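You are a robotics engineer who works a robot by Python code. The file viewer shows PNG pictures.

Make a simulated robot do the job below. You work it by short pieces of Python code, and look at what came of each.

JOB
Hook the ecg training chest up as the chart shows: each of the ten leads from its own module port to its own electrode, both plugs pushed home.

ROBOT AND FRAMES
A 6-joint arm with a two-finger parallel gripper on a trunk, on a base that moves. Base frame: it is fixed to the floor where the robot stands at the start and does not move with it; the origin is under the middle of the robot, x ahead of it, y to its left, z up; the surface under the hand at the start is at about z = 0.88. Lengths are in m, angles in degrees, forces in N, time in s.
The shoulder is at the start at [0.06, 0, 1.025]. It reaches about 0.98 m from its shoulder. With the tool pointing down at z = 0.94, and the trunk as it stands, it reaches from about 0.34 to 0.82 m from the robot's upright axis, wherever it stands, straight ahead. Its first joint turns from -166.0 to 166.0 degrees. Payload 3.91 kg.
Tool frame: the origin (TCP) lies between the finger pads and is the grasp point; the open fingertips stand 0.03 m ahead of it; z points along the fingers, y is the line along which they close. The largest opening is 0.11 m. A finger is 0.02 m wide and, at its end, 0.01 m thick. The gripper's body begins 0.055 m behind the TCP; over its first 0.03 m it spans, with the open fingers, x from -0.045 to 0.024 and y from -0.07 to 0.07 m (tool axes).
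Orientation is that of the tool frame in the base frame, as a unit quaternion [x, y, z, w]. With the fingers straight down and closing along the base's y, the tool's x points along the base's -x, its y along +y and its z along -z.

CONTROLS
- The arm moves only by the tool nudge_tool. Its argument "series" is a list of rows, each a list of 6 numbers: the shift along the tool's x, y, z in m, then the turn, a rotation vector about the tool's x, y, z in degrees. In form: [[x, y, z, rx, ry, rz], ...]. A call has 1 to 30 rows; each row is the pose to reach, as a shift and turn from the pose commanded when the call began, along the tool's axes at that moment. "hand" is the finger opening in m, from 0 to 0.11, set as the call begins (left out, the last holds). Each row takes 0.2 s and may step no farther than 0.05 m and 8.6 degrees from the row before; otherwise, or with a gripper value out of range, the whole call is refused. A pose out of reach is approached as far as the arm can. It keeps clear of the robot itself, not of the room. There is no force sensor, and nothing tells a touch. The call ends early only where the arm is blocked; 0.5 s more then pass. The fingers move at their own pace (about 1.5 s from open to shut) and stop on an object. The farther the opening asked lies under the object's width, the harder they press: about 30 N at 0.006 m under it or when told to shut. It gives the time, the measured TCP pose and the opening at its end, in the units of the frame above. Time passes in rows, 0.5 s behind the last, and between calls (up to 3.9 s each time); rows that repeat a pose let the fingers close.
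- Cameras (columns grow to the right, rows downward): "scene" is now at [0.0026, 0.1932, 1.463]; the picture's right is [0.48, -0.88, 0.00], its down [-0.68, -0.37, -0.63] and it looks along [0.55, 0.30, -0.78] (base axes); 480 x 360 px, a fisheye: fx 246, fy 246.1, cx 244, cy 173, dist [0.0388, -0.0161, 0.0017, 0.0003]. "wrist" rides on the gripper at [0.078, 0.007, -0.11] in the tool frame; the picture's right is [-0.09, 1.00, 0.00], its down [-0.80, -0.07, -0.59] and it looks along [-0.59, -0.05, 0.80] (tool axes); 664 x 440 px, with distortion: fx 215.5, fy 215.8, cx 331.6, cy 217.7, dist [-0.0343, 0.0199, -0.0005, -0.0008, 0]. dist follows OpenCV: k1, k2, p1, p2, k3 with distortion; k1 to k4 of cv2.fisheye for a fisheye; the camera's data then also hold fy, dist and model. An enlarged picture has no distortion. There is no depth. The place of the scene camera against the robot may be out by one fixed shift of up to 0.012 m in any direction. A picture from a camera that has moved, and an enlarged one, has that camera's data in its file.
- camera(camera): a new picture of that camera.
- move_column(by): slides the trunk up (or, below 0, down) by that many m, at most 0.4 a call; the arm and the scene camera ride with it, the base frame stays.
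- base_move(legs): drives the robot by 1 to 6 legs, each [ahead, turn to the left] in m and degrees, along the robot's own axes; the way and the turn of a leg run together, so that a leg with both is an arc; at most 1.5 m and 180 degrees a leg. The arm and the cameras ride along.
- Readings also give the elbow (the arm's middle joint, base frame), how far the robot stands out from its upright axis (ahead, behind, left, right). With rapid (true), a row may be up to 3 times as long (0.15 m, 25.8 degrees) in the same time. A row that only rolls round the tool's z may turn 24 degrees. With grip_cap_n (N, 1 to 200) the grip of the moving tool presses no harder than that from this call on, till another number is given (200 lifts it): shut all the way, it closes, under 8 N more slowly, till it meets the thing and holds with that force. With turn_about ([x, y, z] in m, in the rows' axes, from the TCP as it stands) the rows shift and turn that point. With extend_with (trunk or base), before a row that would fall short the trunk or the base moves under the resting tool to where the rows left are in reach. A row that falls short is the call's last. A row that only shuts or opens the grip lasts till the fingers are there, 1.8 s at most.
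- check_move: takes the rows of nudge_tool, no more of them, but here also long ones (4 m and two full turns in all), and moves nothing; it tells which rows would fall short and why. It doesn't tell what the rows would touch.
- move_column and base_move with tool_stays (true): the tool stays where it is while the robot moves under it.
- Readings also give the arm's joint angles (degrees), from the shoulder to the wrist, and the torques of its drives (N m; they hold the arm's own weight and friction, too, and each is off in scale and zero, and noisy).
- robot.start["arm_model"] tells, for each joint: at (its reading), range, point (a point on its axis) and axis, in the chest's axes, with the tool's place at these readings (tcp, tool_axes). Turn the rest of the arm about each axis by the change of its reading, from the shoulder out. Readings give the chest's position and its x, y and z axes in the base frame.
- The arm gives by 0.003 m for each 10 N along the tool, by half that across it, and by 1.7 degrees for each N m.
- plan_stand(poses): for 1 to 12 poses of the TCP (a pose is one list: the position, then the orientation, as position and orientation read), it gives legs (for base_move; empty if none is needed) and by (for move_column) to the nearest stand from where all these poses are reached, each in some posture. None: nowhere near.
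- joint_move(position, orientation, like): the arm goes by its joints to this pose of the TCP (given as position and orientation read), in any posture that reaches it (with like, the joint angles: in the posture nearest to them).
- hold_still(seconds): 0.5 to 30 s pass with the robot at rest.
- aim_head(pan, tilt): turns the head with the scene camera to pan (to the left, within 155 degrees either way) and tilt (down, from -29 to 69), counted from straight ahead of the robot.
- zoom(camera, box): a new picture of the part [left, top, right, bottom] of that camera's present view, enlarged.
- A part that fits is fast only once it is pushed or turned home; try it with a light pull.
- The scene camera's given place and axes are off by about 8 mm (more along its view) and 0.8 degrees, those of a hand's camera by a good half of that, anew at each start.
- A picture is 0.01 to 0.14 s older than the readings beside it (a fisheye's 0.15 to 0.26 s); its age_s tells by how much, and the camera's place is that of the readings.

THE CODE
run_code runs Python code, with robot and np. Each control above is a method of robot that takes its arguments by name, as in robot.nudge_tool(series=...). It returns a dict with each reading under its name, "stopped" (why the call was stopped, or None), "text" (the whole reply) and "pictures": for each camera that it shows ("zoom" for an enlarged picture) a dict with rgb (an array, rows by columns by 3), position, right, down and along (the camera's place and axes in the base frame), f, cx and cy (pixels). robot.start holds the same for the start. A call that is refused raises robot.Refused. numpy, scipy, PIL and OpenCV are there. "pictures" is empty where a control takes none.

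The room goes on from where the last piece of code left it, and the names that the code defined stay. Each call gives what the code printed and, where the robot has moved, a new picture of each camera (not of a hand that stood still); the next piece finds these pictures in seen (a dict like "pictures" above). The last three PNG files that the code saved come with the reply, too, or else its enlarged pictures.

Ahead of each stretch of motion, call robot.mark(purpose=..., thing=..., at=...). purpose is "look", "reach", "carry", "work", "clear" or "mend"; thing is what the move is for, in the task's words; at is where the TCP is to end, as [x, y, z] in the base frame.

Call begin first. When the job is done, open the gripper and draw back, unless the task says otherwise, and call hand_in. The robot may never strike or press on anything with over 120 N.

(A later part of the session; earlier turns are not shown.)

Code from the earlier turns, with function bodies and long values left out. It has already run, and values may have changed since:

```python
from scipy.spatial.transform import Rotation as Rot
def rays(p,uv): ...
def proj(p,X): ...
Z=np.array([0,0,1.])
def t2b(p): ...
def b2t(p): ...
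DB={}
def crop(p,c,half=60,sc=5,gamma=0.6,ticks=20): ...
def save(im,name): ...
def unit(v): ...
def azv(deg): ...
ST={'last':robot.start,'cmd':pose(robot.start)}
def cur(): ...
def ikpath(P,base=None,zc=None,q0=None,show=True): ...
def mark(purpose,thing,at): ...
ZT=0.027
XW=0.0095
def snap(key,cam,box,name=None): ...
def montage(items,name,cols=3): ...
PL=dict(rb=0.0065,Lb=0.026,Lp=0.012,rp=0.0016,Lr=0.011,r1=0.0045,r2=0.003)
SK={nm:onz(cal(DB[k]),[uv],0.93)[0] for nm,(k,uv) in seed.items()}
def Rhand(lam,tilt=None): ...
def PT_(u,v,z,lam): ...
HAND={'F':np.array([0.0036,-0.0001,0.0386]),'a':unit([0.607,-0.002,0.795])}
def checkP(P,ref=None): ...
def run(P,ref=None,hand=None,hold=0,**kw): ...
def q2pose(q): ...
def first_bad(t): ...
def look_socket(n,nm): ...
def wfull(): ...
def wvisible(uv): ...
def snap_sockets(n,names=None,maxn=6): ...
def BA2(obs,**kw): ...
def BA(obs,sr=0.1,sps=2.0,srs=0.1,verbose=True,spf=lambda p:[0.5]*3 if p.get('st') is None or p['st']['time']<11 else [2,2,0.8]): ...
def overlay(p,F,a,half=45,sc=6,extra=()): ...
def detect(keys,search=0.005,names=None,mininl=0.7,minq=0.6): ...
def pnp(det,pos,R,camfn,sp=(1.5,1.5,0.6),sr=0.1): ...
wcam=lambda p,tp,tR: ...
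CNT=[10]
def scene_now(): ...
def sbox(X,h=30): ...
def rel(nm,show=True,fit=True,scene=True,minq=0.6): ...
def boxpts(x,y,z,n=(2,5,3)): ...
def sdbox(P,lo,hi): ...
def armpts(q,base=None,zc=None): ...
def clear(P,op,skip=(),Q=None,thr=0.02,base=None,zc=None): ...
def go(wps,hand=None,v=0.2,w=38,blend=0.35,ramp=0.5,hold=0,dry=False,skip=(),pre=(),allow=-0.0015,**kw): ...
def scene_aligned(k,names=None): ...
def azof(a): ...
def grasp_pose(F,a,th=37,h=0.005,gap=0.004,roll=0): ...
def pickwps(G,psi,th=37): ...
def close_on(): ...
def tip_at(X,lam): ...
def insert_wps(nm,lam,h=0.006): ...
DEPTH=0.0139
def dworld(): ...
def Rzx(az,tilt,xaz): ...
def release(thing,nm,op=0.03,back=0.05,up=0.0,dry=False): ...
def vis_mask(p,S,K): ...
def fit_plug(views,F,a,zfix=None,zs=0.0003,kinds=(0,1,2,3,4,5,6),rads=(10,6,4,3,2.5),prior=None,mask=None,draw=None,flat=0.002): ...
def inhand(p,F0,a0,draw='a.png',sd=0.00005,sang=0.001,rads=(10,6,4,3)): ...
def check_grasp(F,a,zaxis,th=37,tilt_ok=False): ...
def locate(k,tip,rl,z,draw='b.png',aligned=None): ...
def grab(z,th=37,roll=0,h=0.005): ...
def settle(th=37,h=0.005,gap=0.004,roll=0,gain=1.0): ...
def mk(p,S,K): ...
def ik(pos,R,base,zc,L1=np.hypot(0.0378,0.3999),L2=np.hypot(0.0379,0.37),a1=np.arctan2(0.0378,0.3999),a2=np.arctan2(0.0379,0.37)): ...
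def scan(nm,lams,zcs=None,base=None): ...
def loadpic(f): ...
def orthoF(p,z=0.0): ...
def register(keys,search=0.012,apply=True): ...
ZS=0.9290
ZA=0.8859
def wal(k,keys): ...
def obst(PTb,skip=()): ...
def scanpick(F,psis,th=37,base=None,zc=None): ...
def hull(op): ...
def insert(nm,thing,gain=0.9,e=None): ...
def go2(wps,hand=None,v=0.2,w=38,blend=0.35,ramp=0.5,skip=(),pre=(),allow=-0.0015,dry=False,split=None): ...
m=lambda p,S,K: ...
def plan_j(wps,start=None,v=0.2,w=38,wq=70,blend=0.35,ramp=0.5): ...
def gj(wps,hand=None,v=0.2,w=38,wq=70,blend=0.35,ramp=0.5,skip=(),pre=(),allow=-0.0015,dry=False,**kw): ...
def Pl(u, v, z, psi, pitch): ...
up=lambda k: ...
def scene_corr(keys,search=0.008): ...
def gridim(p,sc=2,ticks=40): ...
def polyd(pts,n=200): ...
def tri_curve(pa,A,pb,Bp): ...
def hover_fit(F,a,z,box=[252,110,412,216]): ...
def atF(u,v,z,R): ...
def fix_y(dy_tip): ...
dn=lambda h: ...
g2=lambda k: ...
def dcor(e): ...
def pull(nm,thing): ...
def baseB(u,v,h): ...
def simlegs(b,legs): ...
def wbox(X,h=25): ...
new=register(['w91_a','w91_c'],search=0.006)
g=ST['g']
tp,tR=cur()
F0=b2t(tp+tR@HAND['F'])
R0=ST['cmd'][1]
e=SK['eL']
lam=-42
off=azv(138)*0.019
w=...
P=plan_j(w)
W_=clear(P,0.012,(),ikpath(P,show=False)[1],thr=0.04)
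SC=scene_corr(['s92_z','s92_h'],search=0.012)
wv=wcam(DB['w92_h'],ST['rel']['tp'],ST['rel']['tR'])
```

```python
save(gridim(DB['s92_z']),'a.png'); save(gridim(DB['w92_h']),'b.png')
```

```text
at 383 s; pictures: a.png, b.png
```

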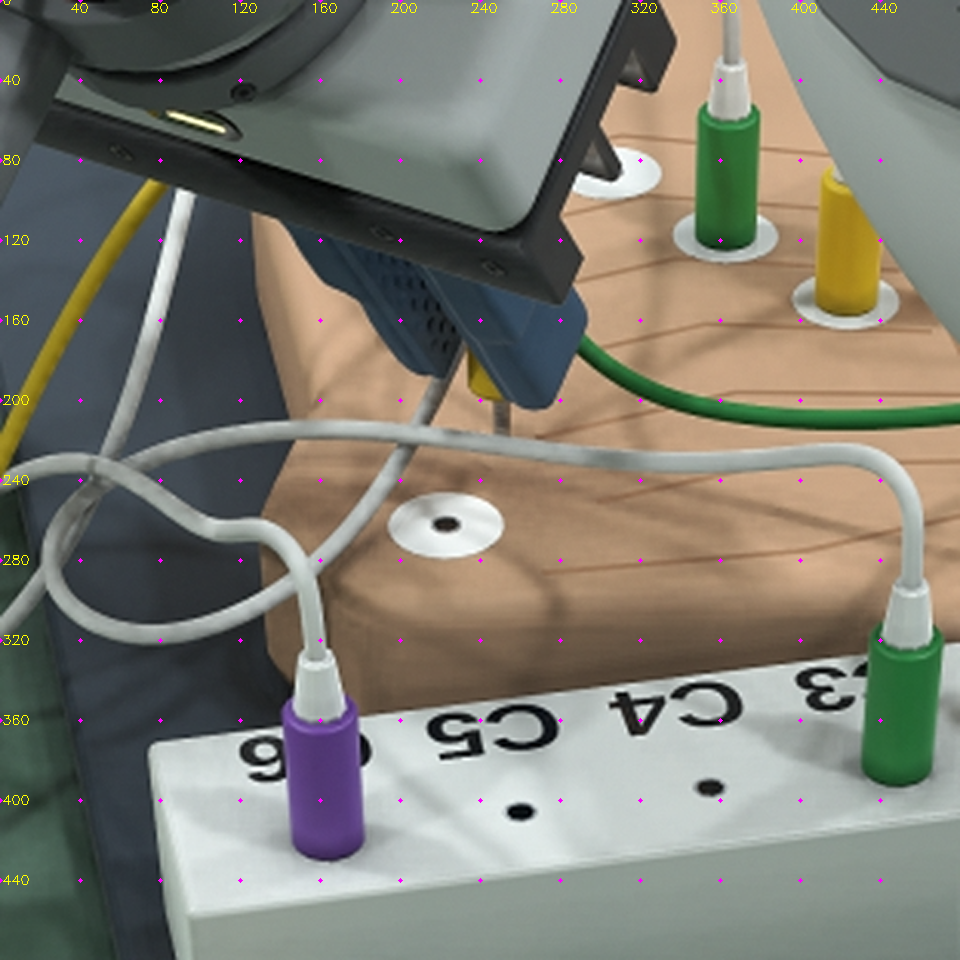

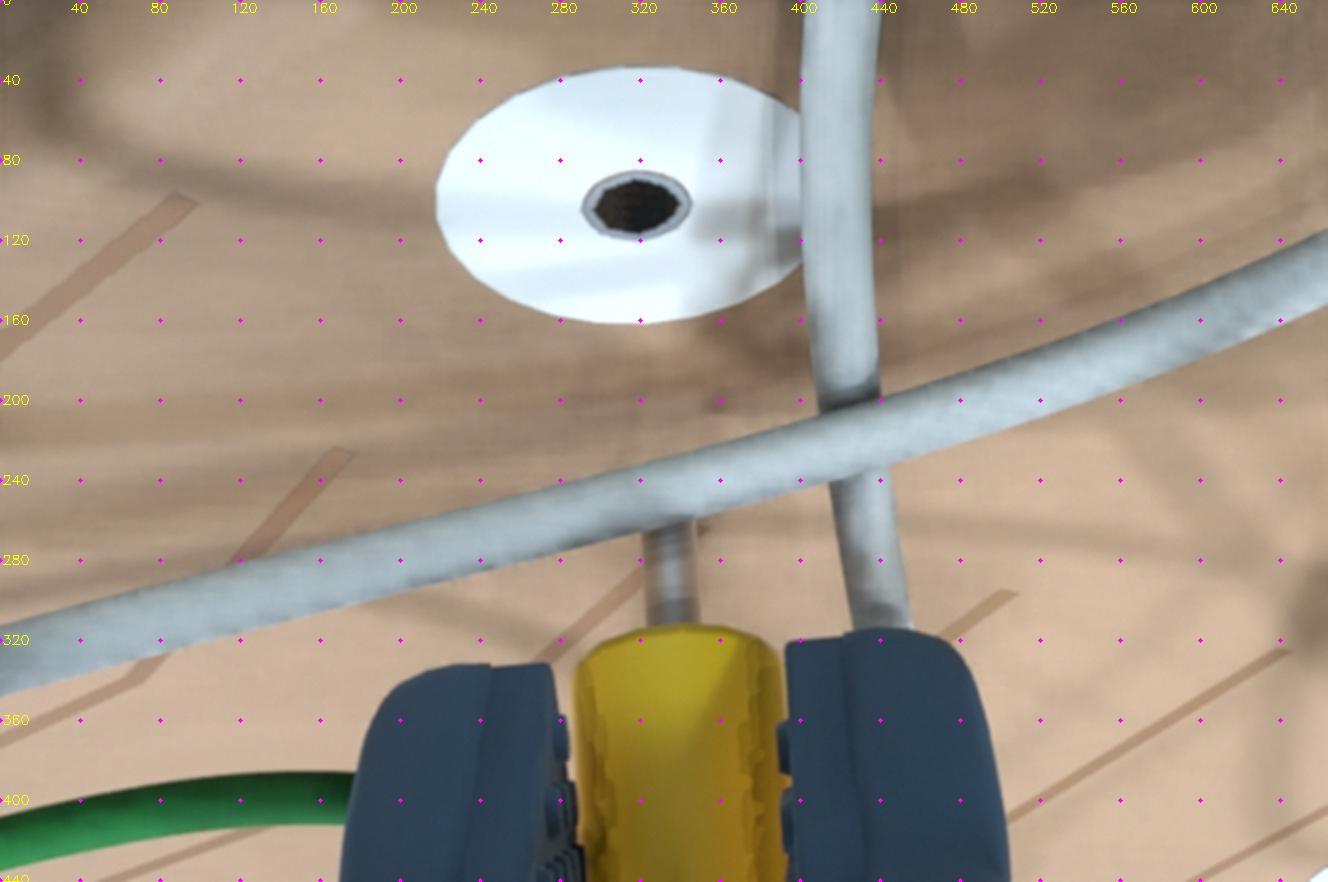

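```python
sz=SC('s92_z'); T=tri_curve(wv,[(10,326),(100,303),(160,290),(200,281),(240,270),(330,246),(425,218),(520,190),(620,152)],sz,[(400,229),(360,230),(320,230),(280,226),(240,220),(200,216),(160,214),(120,217),(90,224)])
def loc(T,lam):
    e=b2t(SK['eL']); d=T[:,:2]-e[:2]; l=b2t(azv(lam))[:2]; s=b2t(azv(lam+90))[:2]; return (np.c_[d@l,d@s,T[:,2]]*1000).round(1)
print('toward lean, lateral(left+), h'); print(loc(T,lam))
T2=tri_curve(wv,[(440,310),(430,250),(421,160),(418,80),(420,10)],sz,[(228,180),(215,205),(195,235),(175,262),(155,285),(120,308)]); print(loc(T2,lam))
tp,tR=ST['rel']['tp'],ST['rel']['tR']
for y in(-0.012,0.012): X=b2t(tp+tR@[XW,y,ZT]); print(loc(np.array([[X[0],X[1],X[2]-ZS]]),lam))
```

```text
toward lean, lateral(left+), h
[[  4.4  32.4  26.3]
 [  1.   24.   22.6]
 [-11.6  20.3  14.6]
 [-18.6  16.9   9.9]
 [ -6.2  10.2  16. ]
 [ -3.5  -0.2  15.6]
 [ -0.6 -10.6  15. ]
 [ -5.1 -21.4   9.8]
 [ -1.1 -32.    8.8]]
[[-21.  -12.   15.3]
 [-11.9 -11.2  12.3]
 [  0.8 -10.7   8.8]
 [ 10.5 -10.8   6.1]
 [ 17.7 -11.4   3.8]]
[[-9.9 12.3 21.9]]
[[ -9.8 -11.7  21.9]]
at 383 s; pictures: none, as the robot has not moved
```

```python
def tip_tilt(X,lam,tilt):
    R=Rot.from_rotvec(np.cross(Z,-azv(lam))*np.radians(tilt)).as_matrix()@Rhand(lam); return (np.array(X)-R@(HAND['F']+HAND['a']*PL['Lp']),R)
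L_=azv(lam); e=SK['eL']
w=[tip_tilt(e-L_*0.017+Z*0.026,lam,2),tip_tilt(e+L_*0.008+Z*0.027,lam,7),tip_tilt(e+L_*0.013+Z*0.016,lam,10),tip_tilt(e+L_*0.012+Z*0.003,lam,10)]
P=plan_j(w,v=0.08); W_=clear(P,0.012,(),ikpath(P,show=False)[1],thr=0.04)
if min([m for (k,o),(m,i) in W_.items() if o=='chart']+[1])>0.015:
    mark('work','nudge the C3 cable aside at electrode L',tip_tilt(e+Z*0.001,lam,10)[0]); gj(w,v=0.07,ramp=0.3); rel('eL')
```

```text
near: body-chart 17.3@3; finger-chest 21.8@6; arm-chart 29.1@6; finger-module 30.1@6; wrist-chart 31.2@3
rows 6 ok True Dmax 0.570 end [-12.  13.  98. -26.  55.  66.] min [-13.  12.  96. -38.  51.  66.] max [-12.  13. 100. -26.  57.  75.] step 4.5
   near: body-chart 18.4@2
t 384.7 stop None tcpT [0.6546 0.432  0.9792] err(mm,T) [ 0.6  0.3 -1.5] rot err [ 0.13 -0.18 -0.  ] open 0.0117 zc 0.8804 q [-11.9, 13.4, 0.0, 97.6, -25.9, 55.5, 65.8] tau [0.94, -17.27, -0.01, -8.65, -0.27, -0.14, -0.08]
#93 pnp ['pC4'] corr [-1.32  0.46  0.09] sd [0.29 0.62 0.55] res max 0.0 | inhand d [-0.06 -0.02 -0.09] [ 0. -0. -0.] {'med': 0.52, 'inl': 30, 'n': 39}
   TIP-HOLE mm [ 8.34 -7.17  1.66] axis tilt [ 7.58 -6.53]
at 385 s; pictures: scene, wrist, a.png
```

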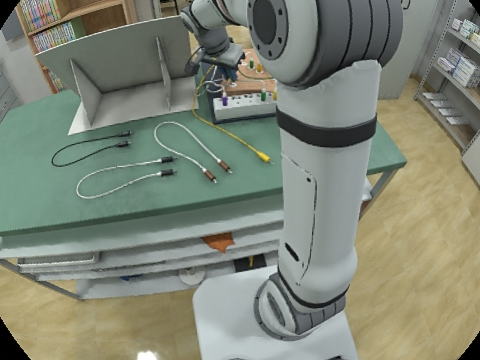

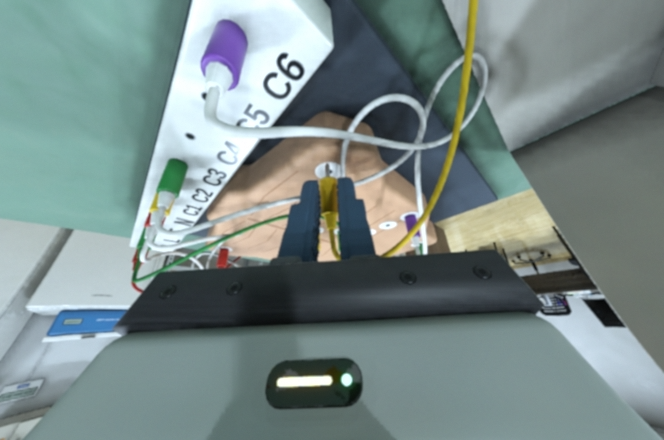

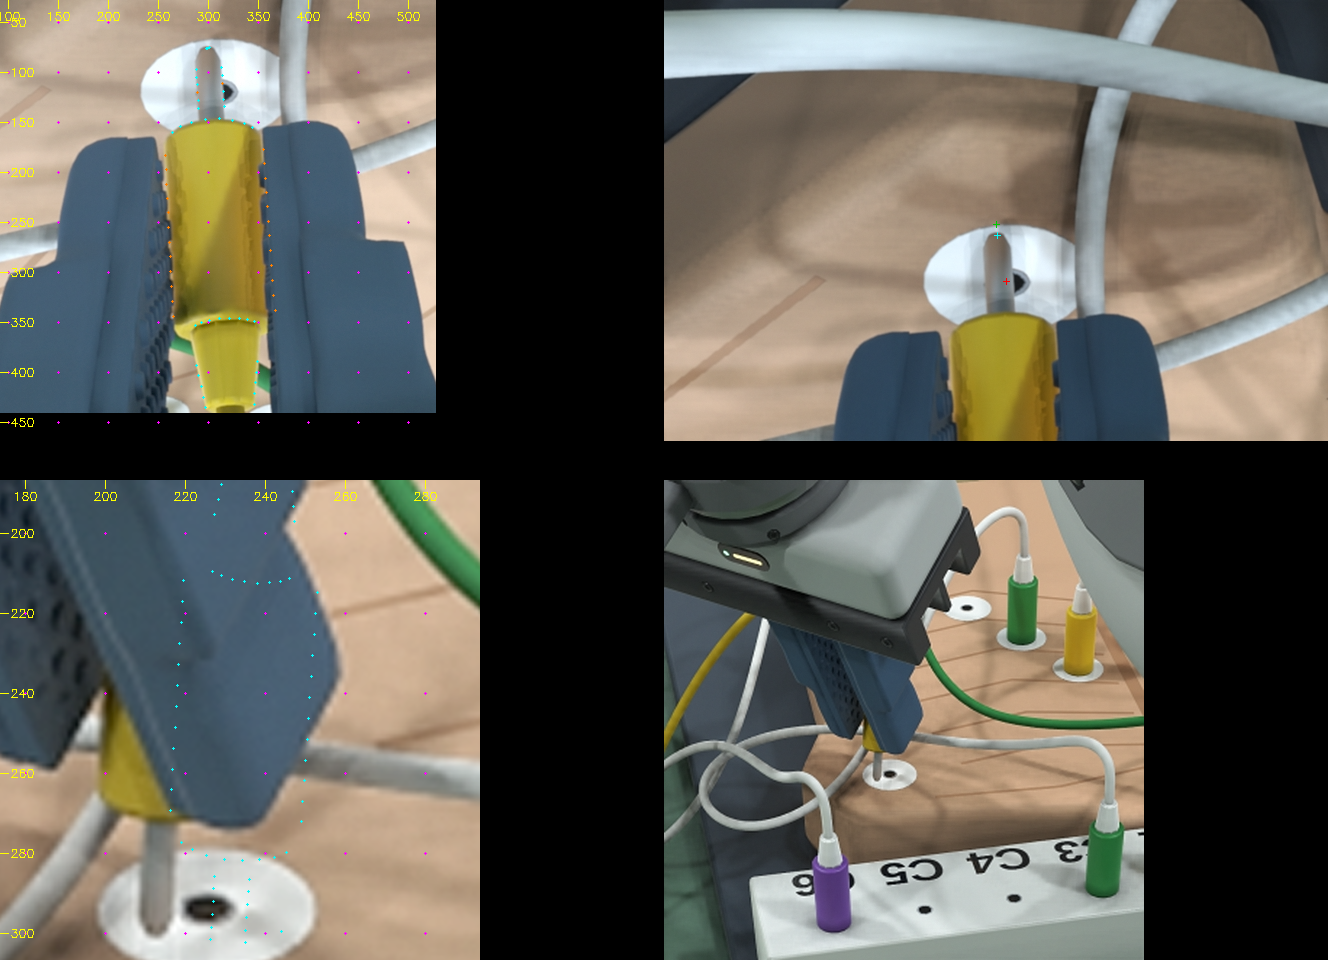

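```python
def tri2(pa,ua,pb,ub):
    da=unit(rays(pa,np.array([ua],float))[0]); db=unit(rays(pb,np.array([ub],float))[0]); oa=np.array(pa['position']); ob=np.array(pb['position'])
    t=np.linalg.lstsq(np.c_[da,-db],ob-oa,rcond=None)[0]; A=oa+da*t[0]; Bq=ob+db*t[1]; return 0.5*(A+Bq),np.linalg.norm(A-Bq)
def rel2(nm,kw,ks,hw,hs,ts):
    # shift both cameras so that the hole falls on its pixel, then triangulate the pin's tip
    out=[]
    for k,h,base in((kw,hw,wcam(DB[kw],*DB[kw]['tool'])),(ks,hs,SC(ks))):
        d=unit(rays(base,np.array([h],float))[0]); o=np.array(base['position']); X=o+d*((SK[nm]-o)@d); q=dict(base); q['position']=o+(SK[nm]-X); out.append((q,base))
    tp,tR=DB[kw]['tool']; tw=proj(out[0][1],tp+tR@(ST['rel']['F']+ST['rel']['a']*PL['Lp']))[0]
    X,gap=tri2(out[0][0],tw,out[1][0],ts); print('two-view tip-hole mm',(b2t(X-SK[nm])*1000).round(2),'ray gap %.2f'%(gap*1000)); return X-SK[nm]
montage([crop(DB['w93_h'],(340,270),60,5,1.0,ticks=10),crop(DB['s93_h'],(220,290),30,10,1.0,ticks=10)],'a.png',2)
ds=detect(['w93_h'],mininl=0.35,minq=0.3); print([(d[1],np.round(d[2],1),d[3]) for d in ds])
e2=rel2('eL','w93_h','s93_h',(347.5,282),(225.7,293.8),(212.5,301))
```

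```text
[('eL', array([342.9, 282. ]), 0.6041666666666666)]
two-view tip-hole mm [ 9.38 -7.18  2.84] ray gap 1.17
at 385 s; pictures: a.png
```

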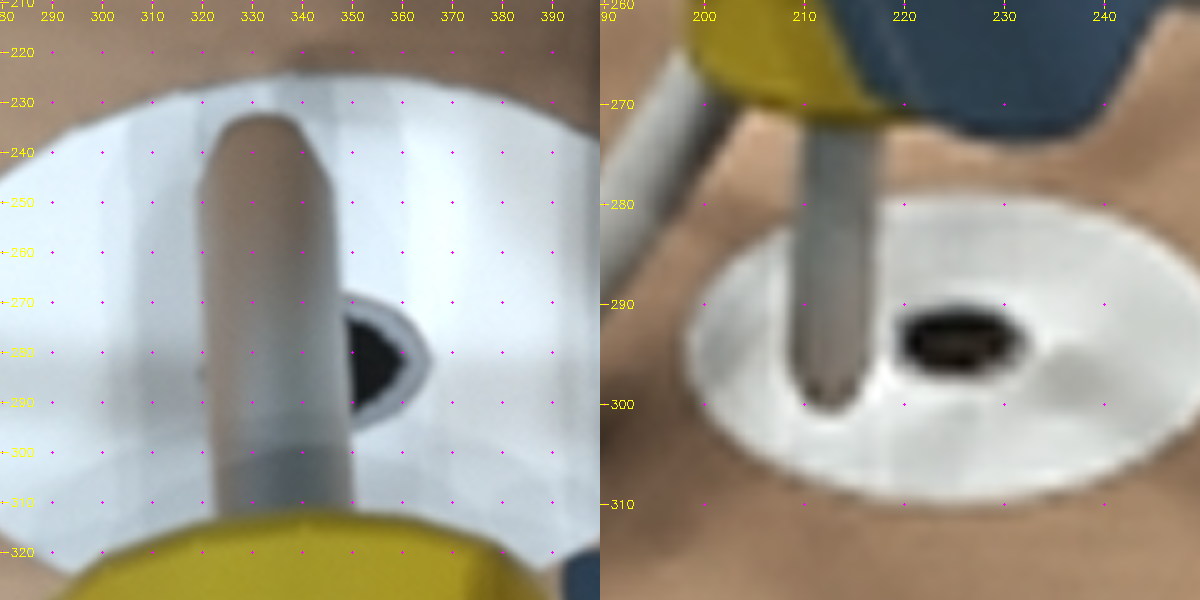

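```python
e1=ST['rel']['e']; pc,Rc_=ST['cmd']; d=np.r_[-e1[:2],-0.0004]
run([(pc+d*k,Rc_) for k in(0.15,0.45,0.75,0.95,1.0)])
rel('eL',minq=0.3)
snap('w94_z','wrist',[295,140,360,200]); snap('s94_z','scene',sbox(SK['eL']+Z*0.012,10)); montage([DB['w94_z']['rgb'],DB['s94_z']['rgb']],'b.png',2)
```

```text
t 385.8 stop None tcpT [0.6452 0.4389 0.9795] err(mm,T) [-0.5 -0.  -0.8] rot err [ 0.13 -0.18 -0.  ] open 0.0117 zc 0.8804 q [-10.9, 14.4, 0.0, 96.1, -25.5, 55.6, 64.6] tau [0.69, -17.85, 0.02, -8.28, -0.3, -0.28, -0.02]
#94 pnp ['pC4', 'eL'] corr [-0.39  0.58  0.15] sd [0.16 0.27 0.25] res max 0.4 | inhand d [-0.1  -0.02 -0.14] [ 0.  0. -0.] {'med': 0.36, 'inl': 29, 'n': 32}
   TIP-HOLE mm [-0.19 -0.17  2.08] axis tilt [ 7.59 -6.54]
at 386 s; pictures: scene, wrist, a.png, b.png
```

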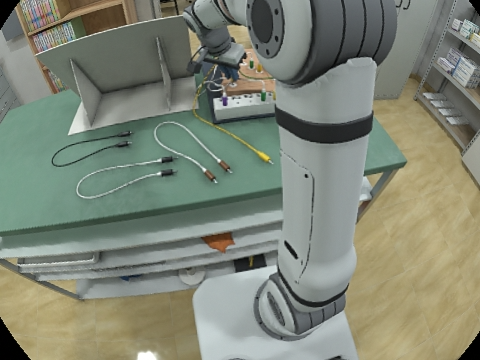

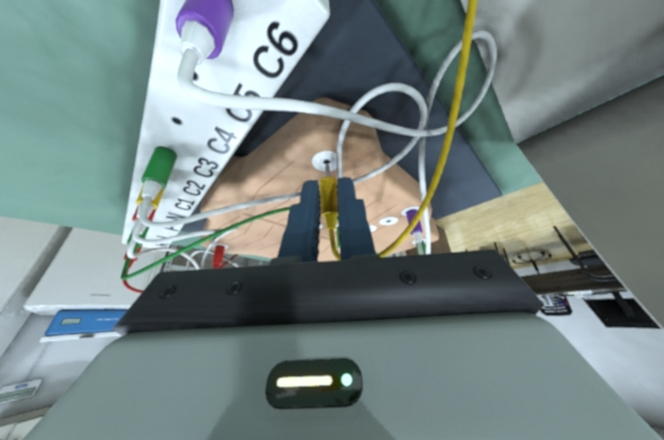

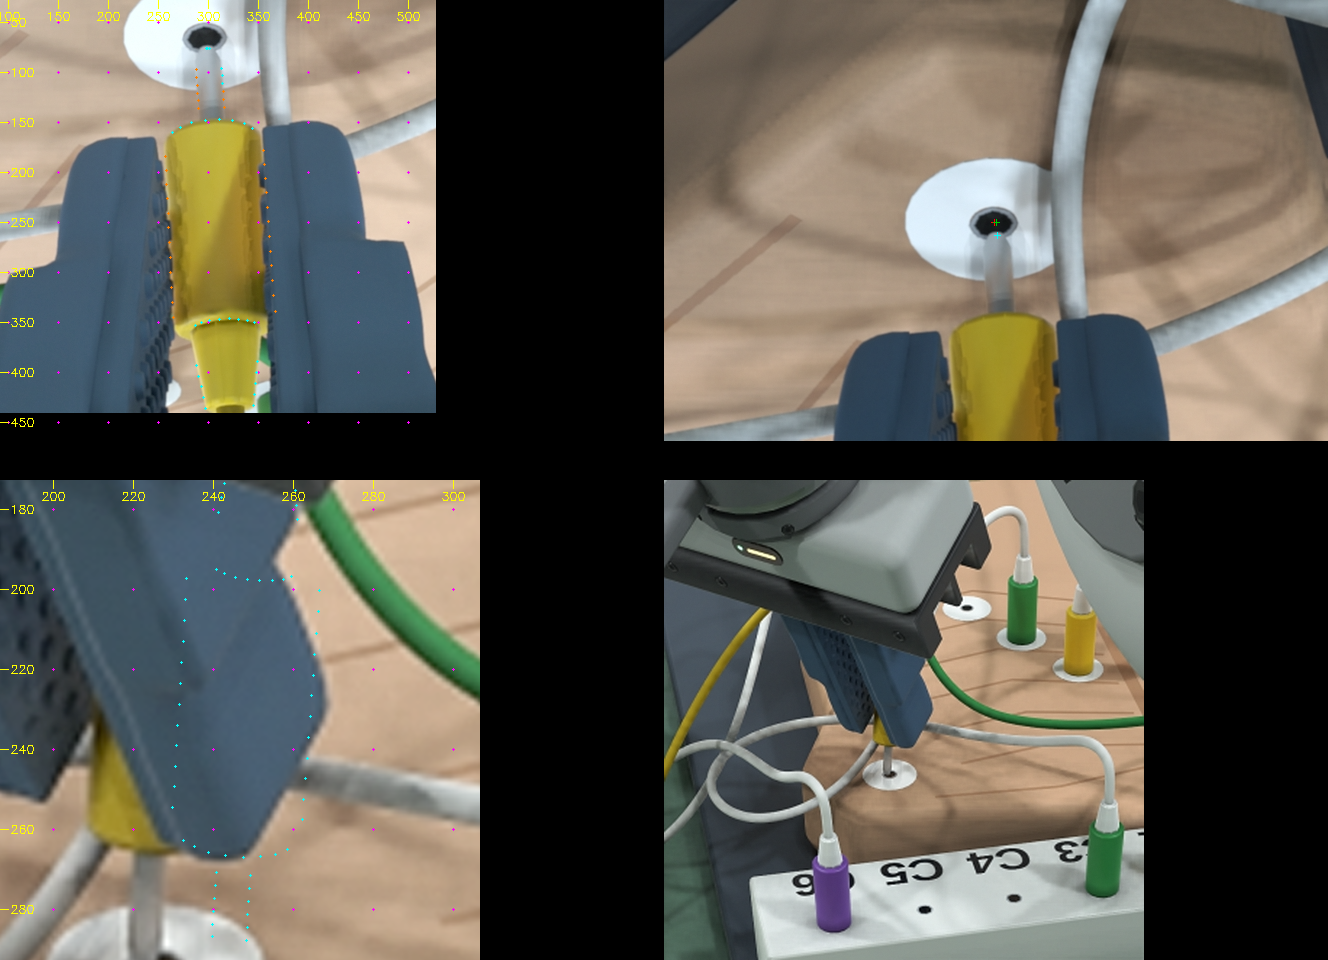

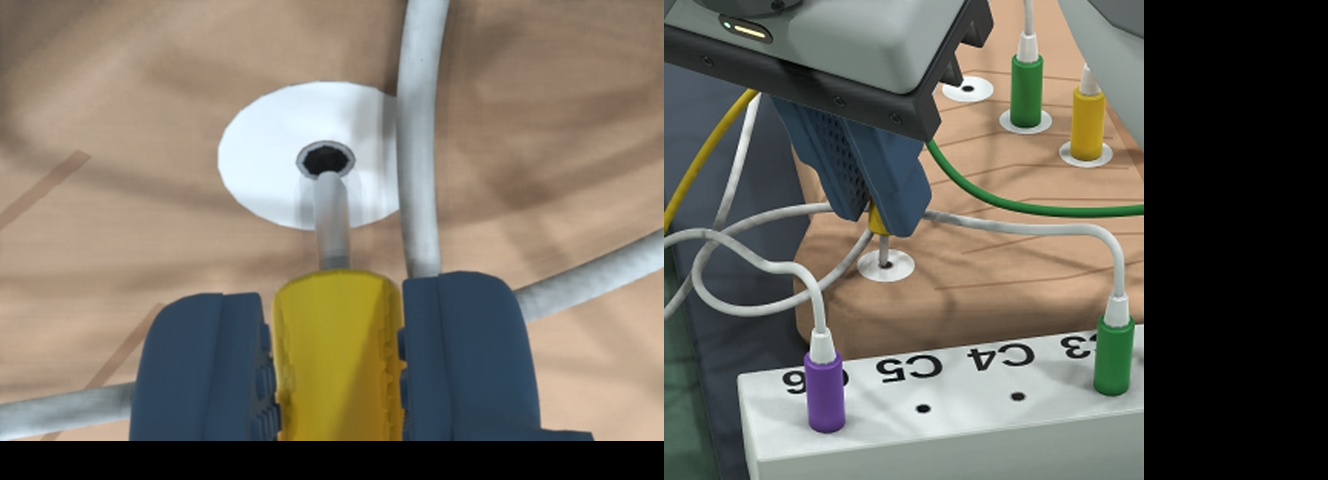

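```python
pc,Rc_=ST['cmd']; off=(pc+Rc_@(HAND['F']+HAND['a']*PL['Lp']))-(SK['eL']+ST['rel']['e']); print(b2t(off)*1000)
def hole_pose(tilt,dep):
    R=tip_tilt(SK['eL'],lam,tilt)[1]; a=R@HAND['a']; return tip_tilt(SK['eL']+off+(a*dep if dep>0 else -Z*dep),lam,tilt)
mark('work','L plug in electrode L: push home',hole_pose(0,DEPTH)[0])
run([hole_pose(*x) for x in[(10,-0.001),(10,0.0005),(8.5,0.002),(6,0.003),(3,0.0045),(0.5,0.006),(0,0.0075)]])
rel('eL',minq=0.3)
snap('w95_z','wrist',[295,140,360,200]); snap('s95_z','scene',sbox(SK['eL']+Z*0.012,10)); montage([DB['w95_z']['rgb'],DB['s95_z']['rgb']],'b.png',2)
```

```text
[ 0.7668 -0.6898  0.5202]
t 387.8 stop None tcpT [0.6518 0.4334 0.9682] err(mm,T) [-0.2 -0.1  0.1] rot err [ 0.22 -0.04  0.05] open 0.0117 zc 0.8804 q [-14.8, 12.6, 0.0, 103.6, -41.1, 49.6, 79.8] tau [-0.03, -16.11, -0.06, -7.0, -0.08, -0.13, -0.04]
#95 pnp ['pC4'] corr [-0.57  0.34  0.1 ] sd [0.38 0.8  0.5 ] res max 0.0 | inhand d [-0.11  0.01 -0.15] [ 0.    -0.002 -0.   ] {'med': 0.48, 'inl': 29, 'n': 31}
   TIP-HOLE mm [-0.02 -0.28 -6.54] axis tilt [0.11 0.31]
at 388 s; pictures: scene, wrist, a.png, b.png
```

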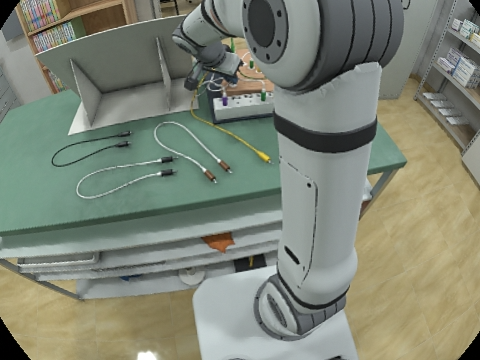

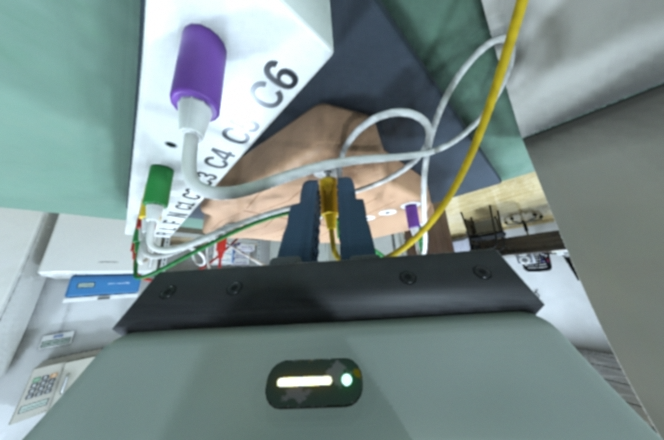

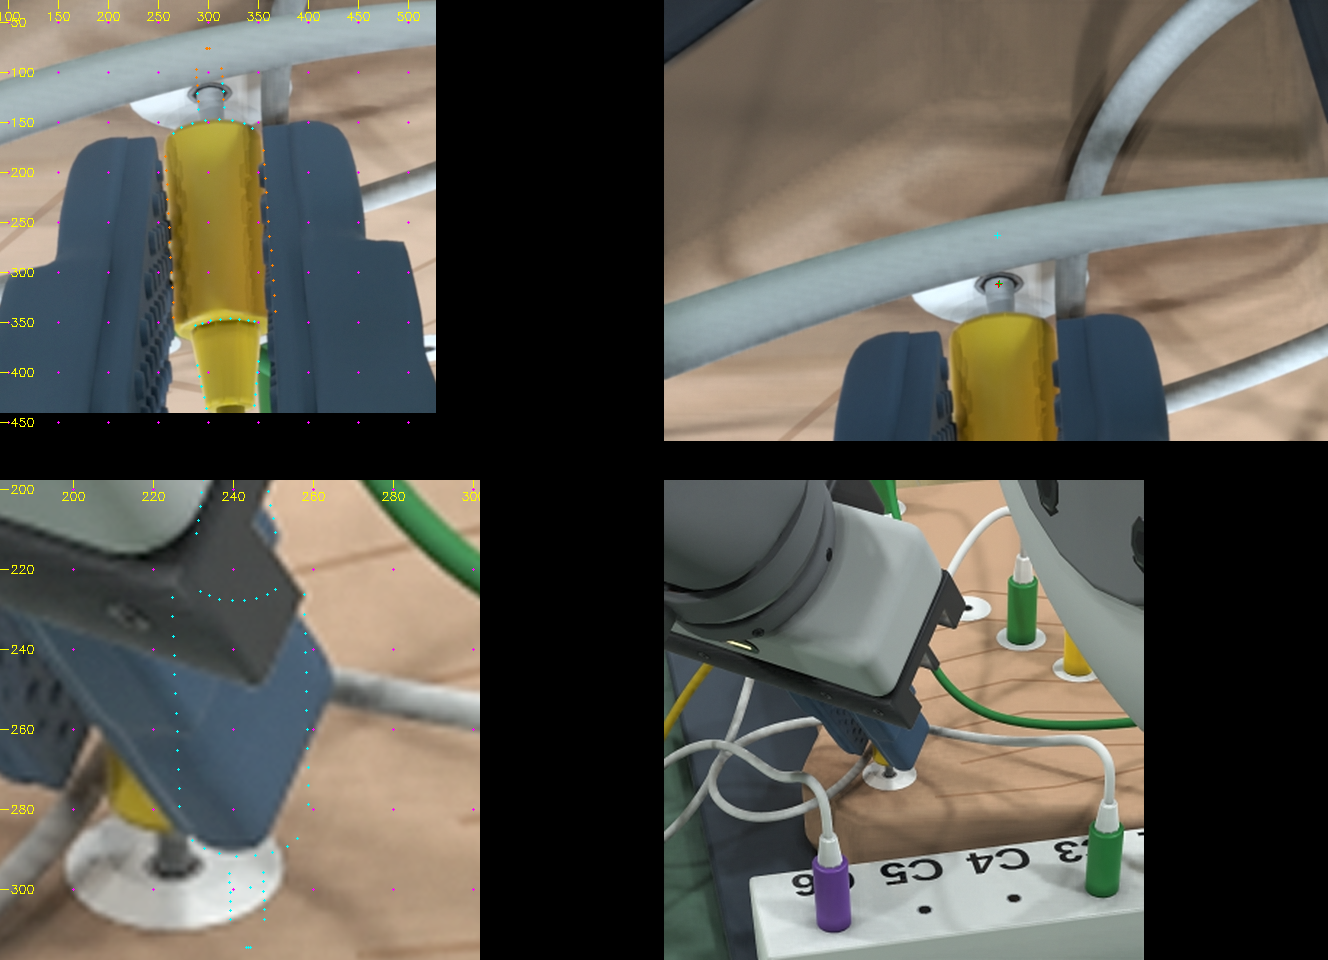

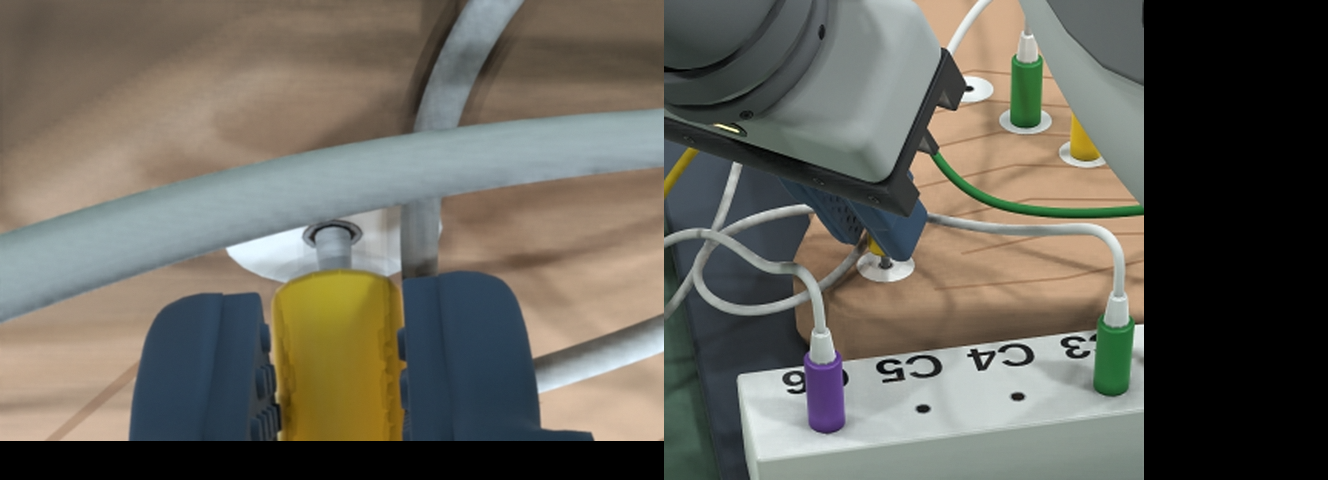

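```python
pc,Rc_=ST['cmd']; D=DEPTH+ST['rel']['e'][2]-0.0003; ST['neutral']=(pc-Z*D,Rc_); z0=cur()[0][2]; d0=ST['rel']['e'][2]
run([(pc-Z*d,Rc_) for d in (0.003,0.0065,0.010,D+0.005,D+0.006)])
print('depth by readings %.2f'%((cur()[0][2]-z0+d0)*1000))
e1=rel('eL',show=False,scene=False,minq=0.3); ST['seat']=(cur()[0],e1); print('seated %.2f'%(dcor(e1)*1000))
if dcor(e1)<-0.0134:
    pull('eL','L plug in electrode L'); n=CNT[0]
    g=lambda k:crop(DB[k],(305,150),60,5,0.6,ticks=10); snap('s97_z','scene',sbox(SK['eL']+Z*0.012,10)); montage([g('w%d_p'%(n-1)),g('w%d_p'%n),DB['s97_z']['rgb']],'b.png',3)
```

```text
t 388.8 stop None tcpT [0.6529 0.4341 0.9608] err(mm,T) [0.8 0.6 5.8] rot err [ 0.42  0.57 -0.02] open 0.0117 zc 0.8795 q [-14.9, 12.9, 0.0, 104.7, -42.6, 48.4, 81.8] tau [-1.06, -7.72, -0.02, -2.04, 1.36, -0.12, -0.03]
depth by readings -13.94
#96 pnp ['pC4'] corr [-1.23 -0.21 -0.04] sd [0.41 0.86 0.49] res max 0.0 | inhand d [-0.19  0.   -0.26] [ 0.    -0.001 -0.   ] {'med': 0.26, 'inl': 24, 'n': 27}
   TIP-HOLE mm [ -0.13   0.03 -13.75] axis tilt [-0.52  0.47]
seated -13.68
t 389.7 stop None tcpT [0.6524 0.4344 0.961 ] err(mm,T) [ 0.3  0.9 -1.9] rot err [ 0.22 -0.04  0.05] open 0.0116 zc 0.8795 q [-14.7, 12.9, 0.0, 104.3, -41.5, 48.8, 80.6] tau [0.69, -16.2, 0.03, -7.98, -0.19, -0.12, -0.1]
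#97 pnp ['pC4', 'eC5'] corr [-1.14 -0.39 -0.06] sd [0.15 0.37 0.23] res max 0.1 | inhand d [-0.12 -0.01 -0.17] [ 0.    -0.001 -0.   ] {'med': 0.44, 'inl': 23, 'n': 27}
   TIP-HOLE mm [  0.    -0.05 -13.88] axis tilt [0.07 0.25]
   PULL: rose -0.22 mm (raw -0.13)
at 390 s; pictures: scene, wrist, a.png, b.png
```

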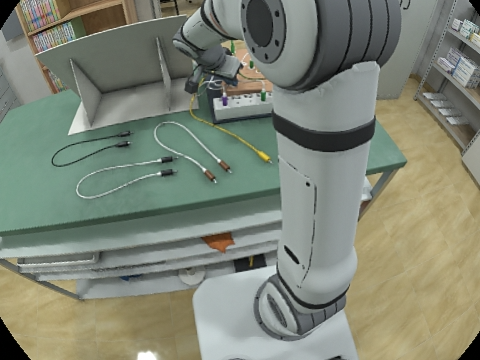

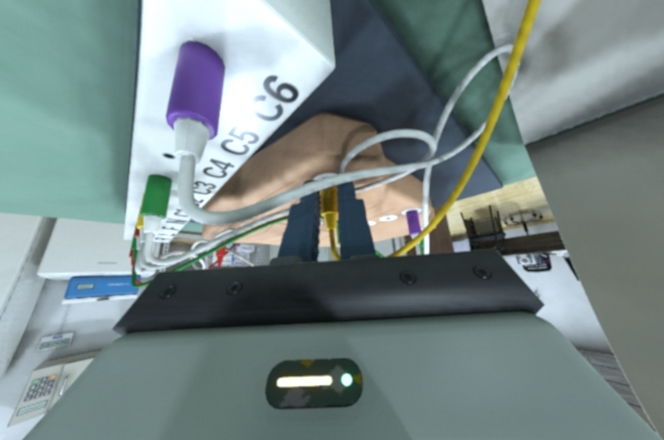

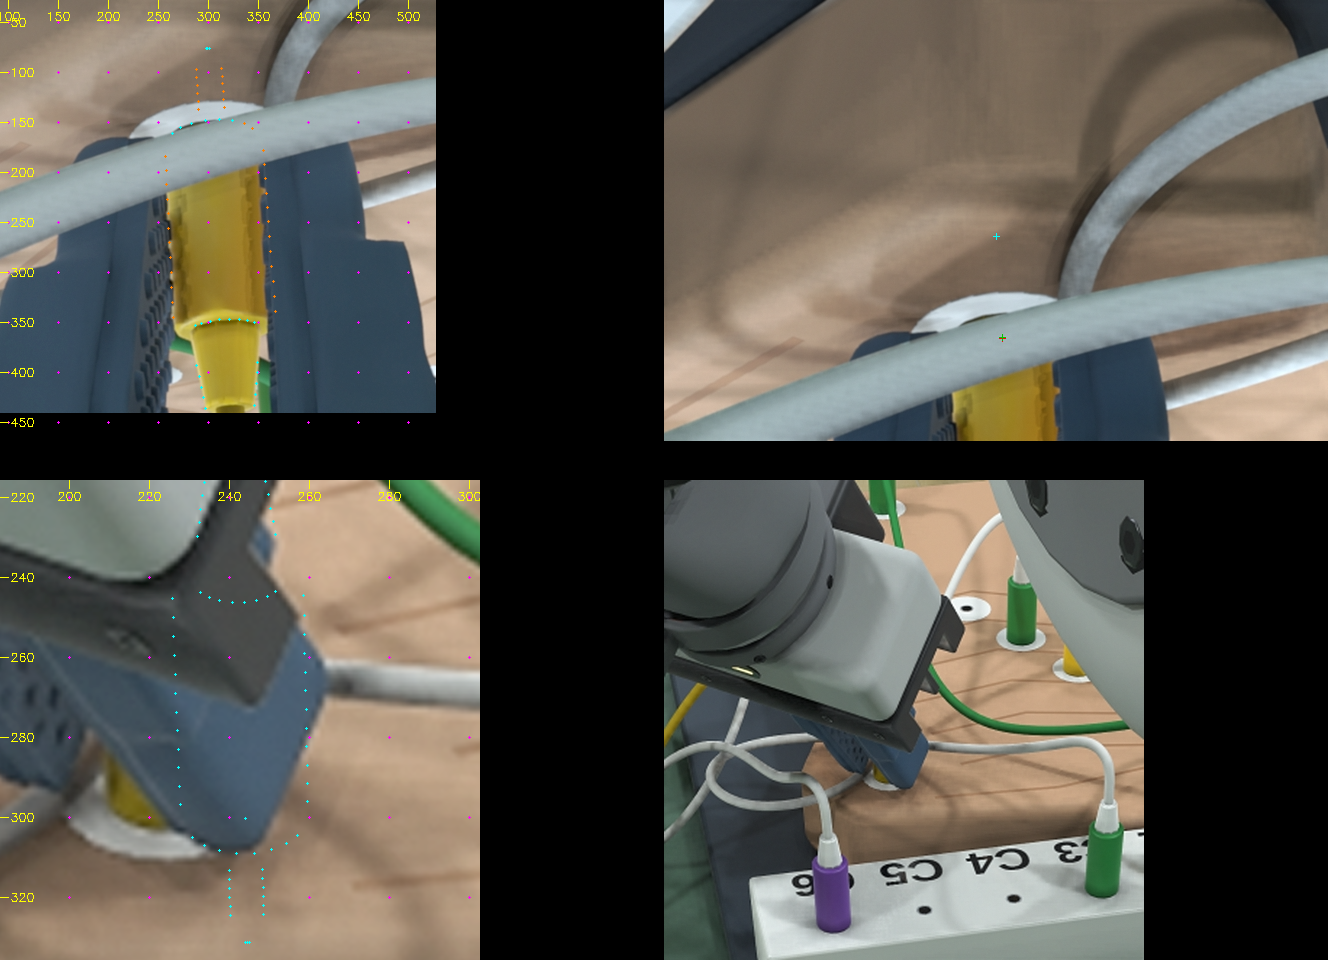

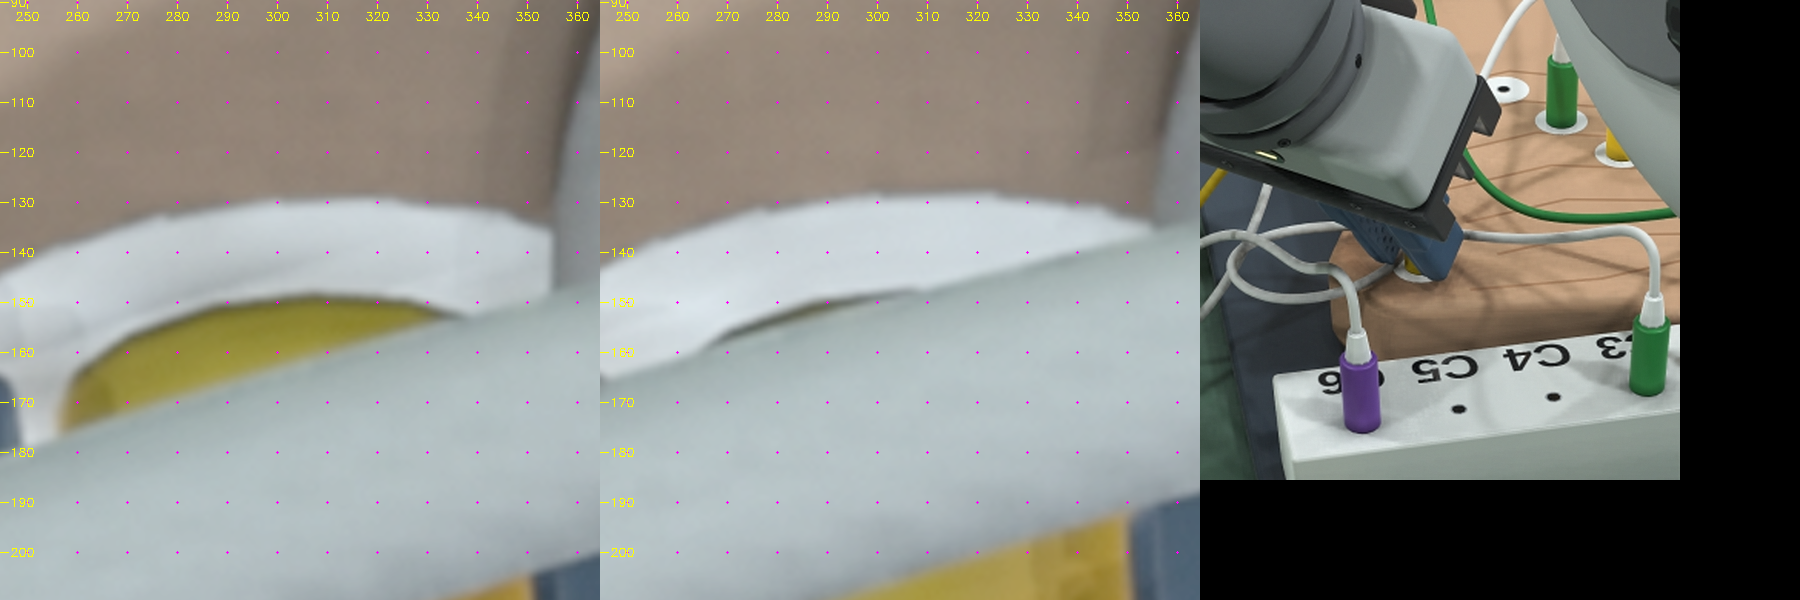

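```python
pn,Rn=ST['neutral']
bk=(pn-Rn[:,2]*0.06+azv(20)*0.008,Rn); P=plan_j([bk],start=(pn,Rn)); clear(P,0.02,['eL'],ikpath(P,show=False)[1],thr=0.04)
snap('s97_L','scene',sbox(t2b([0.88,0.46,ZA]),25),'a.png'); snap('s97_w','scene',[130,60,300,230],'b.png')
```

```text
near: finger-chest 9.7@0; finger-module 21.7@0; body-pC6 27.8@0; finger-pC6 34.6@2
at 390 s; pictures: a.png, b.png
```

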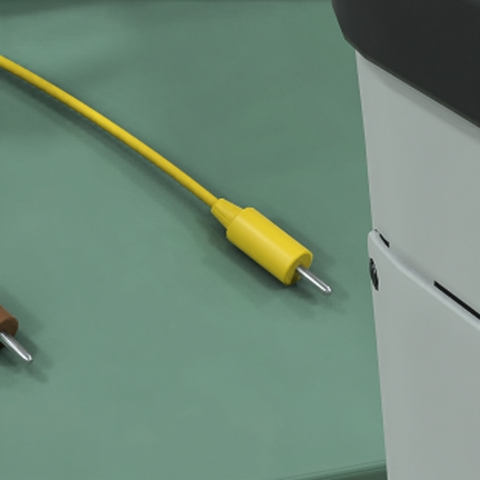

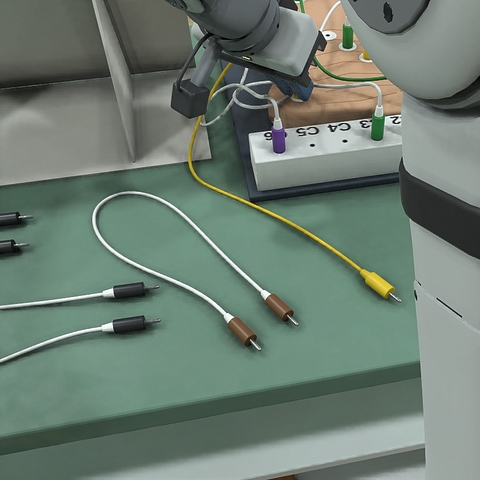

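```python
mark('clear','L plug in electrode L',bk[0])
gj([bk],hand=0.019,pre=[(pn,Rn)]*3,skip=['eL'],v=0.15,ramp=0.3)
snap('s98_L','scene',sbox(t2b([0.88,0.46,ZA]),25)); snap('s98_m','scene',sbox(t2b([0.727,0.46,ZS]),16)); SC=scene_corr(['s98_m'],search=0.012)
Lf,aLf=locate('s98_L',(331,292),(215,204),ZA,aligned=SC('s98_L'),draw='b.png')
az=azof(aLf)
for th in [37,42,45]: print(th); scanpick(Lf,[az,az+8,az+15],th=th)
snap('s98_w','scene',[130,40,300,210],'a.png')
```

```text
rows 7 ok True Dmax 0.534 end [-18.   7. 104. -39.  55.  79.] min [-18.   7. 104. -41.  49.  79.] max [-15.  13. 104. -39.  55.  80.] step 2.6
   near: finger-chest 3.3@0
t 391.5 stop None tcpT [0.6871 0.4122 1.0076] err(mm,T) [ 0.9 -0.2 -1.7] rot err [ 0.22 -0.04  0.05] open 0.0185 zc 0.8796 q [-18.5, 7.0, 0.0, 104.3, -39.0, 55.5, 79.1] tau [0.66, -14.17, -0.01, -8.5, -0.4, -0.08, -0.05]
['pC4', 'pC5'] [ 0.1   6.93 -1.36  0.02 -0.01 -0.03] res 0.1
plug at [0.8982 0.4822 0.8859] az 30.9 {'med': 0.19, 'inl': 52, 'n': 61}
37
psi 30.918058257945948 D 0.501 [[-11.0, 20.0, 111.0, -16.0, 100.0, -16.0]]   near: finger-table 1.2@0; arm-pC6 4.2@0; wrist-pC6 5.1@0; block-table 19.4@0; wrist-module 23.8@0; body-module 24.0@0; block-module 25.3@0
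psi 38.918058257945944 D 0.491 [[-14.0, 19.0, 113.0, -20.0, 98.0, -19.0]]   near: finger-table 1.2@0; wrist-pC6 16.1@0; arm-pC6 16.9@0; block-table 19.4@0; body-module 25.9@0; wrist-module 30.0@0
psi 45.918058257945944 D 0.481 [[-17.0, 18.0, 115.0, -23.0, 96.0, -22.0]]   near: finger-table 1.2@0; block-table 19.4@0; wrist-pC6 27.2@0; body-module 29.4@0; body-pC6 30.0@0
42
psi 30.918058257945948 D 0.495 [[-10.0, 18.0, 112.0, -15.0, 96.0, -16.0]]   near: finger-table 1.2@0; wrist-pC6 14.6@0; arm-pC6 17.8@0; block-table 27.6@0; block-module 28.6@0
psi 38.918058257945944 D 0.485 [[-13.0, 16.0, 114.0, -19.0, 95.0, -20.0]]   near: finger-table 1.2@0; wrist-pC6 25.0@0; block-table 27.6@0; arm-pC6 27.9@0
psi 45.918058257945944 D 0.475 [[-16.0, 15.0, 116.0, -22.0, 93.0, -23.0]]   near: finger-table 1.2@0; block-table 27.6@0
45
psi 30.918058257945948 D 0.491 [[-10.0, 16.0, 113.0, -15.0, 94.0, -17.0]]   near: finger-table 1.2@0; wrist-pC6 20.2@0; arm-pC6 26.4@0
psi 38.918058257945944 D 0.482 [[-13.0, 15.0, 114.0, -18.0, 93.0, -20.0]]   near: finger-table 1.2@0; wrist-pC6 28.3@0
psi 45.918058257945944 D 0.472 [[-15.0, 13.0, 116.0, -21.0, 91.0, -23.0]]   near: finger-table 1.2@0
at 392 s; pictures: scene, wrist, b.png, a.png
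```

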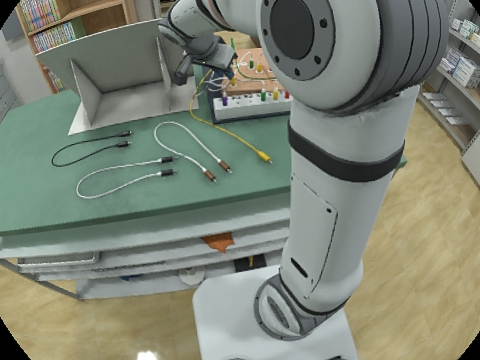

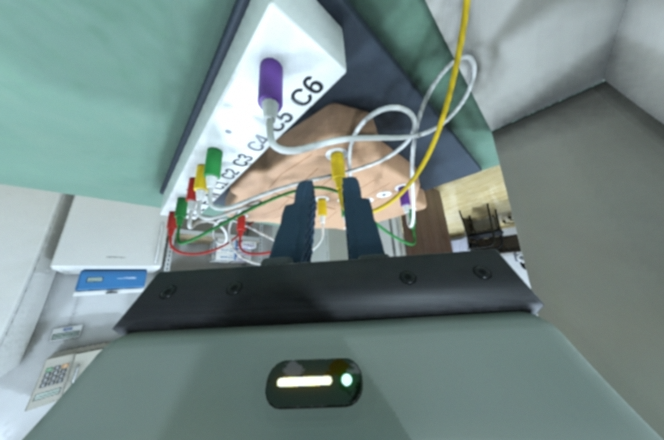

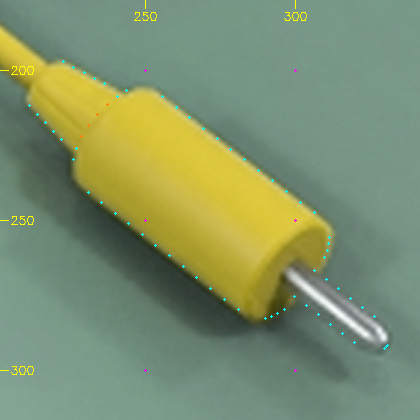

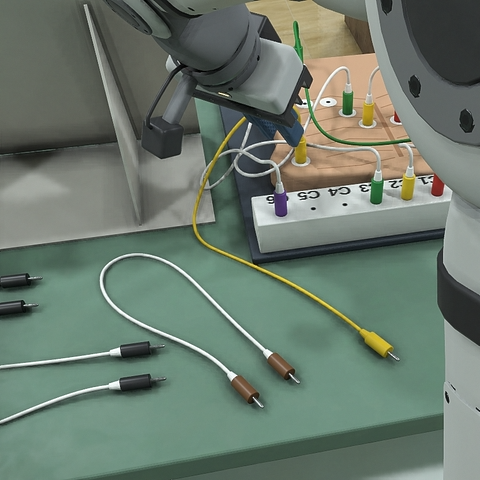

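```python
TH=44; ag=azv(az+2); Fg=Lf-aLf*0.013+ag*0.013; G=grasp_pose(Fg,ag,TH)
w=[(t2b([0.74,0.43,1.06]),Rzx(120,25,-15)),(t2b([0.83,0.46,1.02]),Rzx(50,33,22)),(G[0]+Z*0.04,G[1]),(G[0]+Z*0.0006,G[1])]
P=plan_j(w); W_=clear(P,0.028,(),ikpath(P,show=False)[1],thr=0.04)
if min([m for (k,o),(m,i) in W_.items() if o=='chart']+[1])>0.02:
    mark('reach','L lead (yellow), second plug',G[0]); gj(w,hand=0.028); check_grasp(Lf,aLf,ZA,TH)
```

```text
near: finger-table 1.8@17; wrist-pC6 18.5@17; arm-pC6 25.6@17; block-table 31.5@17; block-module 32.9@17; finger-pC6 35.8@0; body-module 37.5@17; block-pC6 38.5@15; wrist-module 38.6@17; finger-eL 39.3@0
rows 18 ok True Dmax 0.566 end [-11.  16. 113. -16.  95. -17.] min [-18.   4.  97. -38.  56. -19.] max [-11.  16. 113. -16. 100.  77.] step 9.8
   near: finger-table 1.8@17; wrist-pC6 18.5@17
t 395.4 stop None tcpT [0.8717 0.4663 0.9085] err(mm,T) [-0.   0.7  0.2] rot err [ 0.13 -0.13  0.14] open 0.0277 zc 0.8798 q [-10.8, 16.4, 0.0, 112.6, -16.2, 94.7, -17.3] tau [0.51, -13.77, -0.03, -5.64, 0.3, -0.15, -0.04]
#98 plug [0.9009 0.4814 0.8864] az 31.0 {'med': 0.53, 'inl': 48, 'n': 53} z by size 0.8870
   offset from nominal grasp mm: along 1.4 down 0.4 side 3.3; yaw 2.1 corner above surface 1.7
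at 395 s; pictures: scene, wrist, a.png
```

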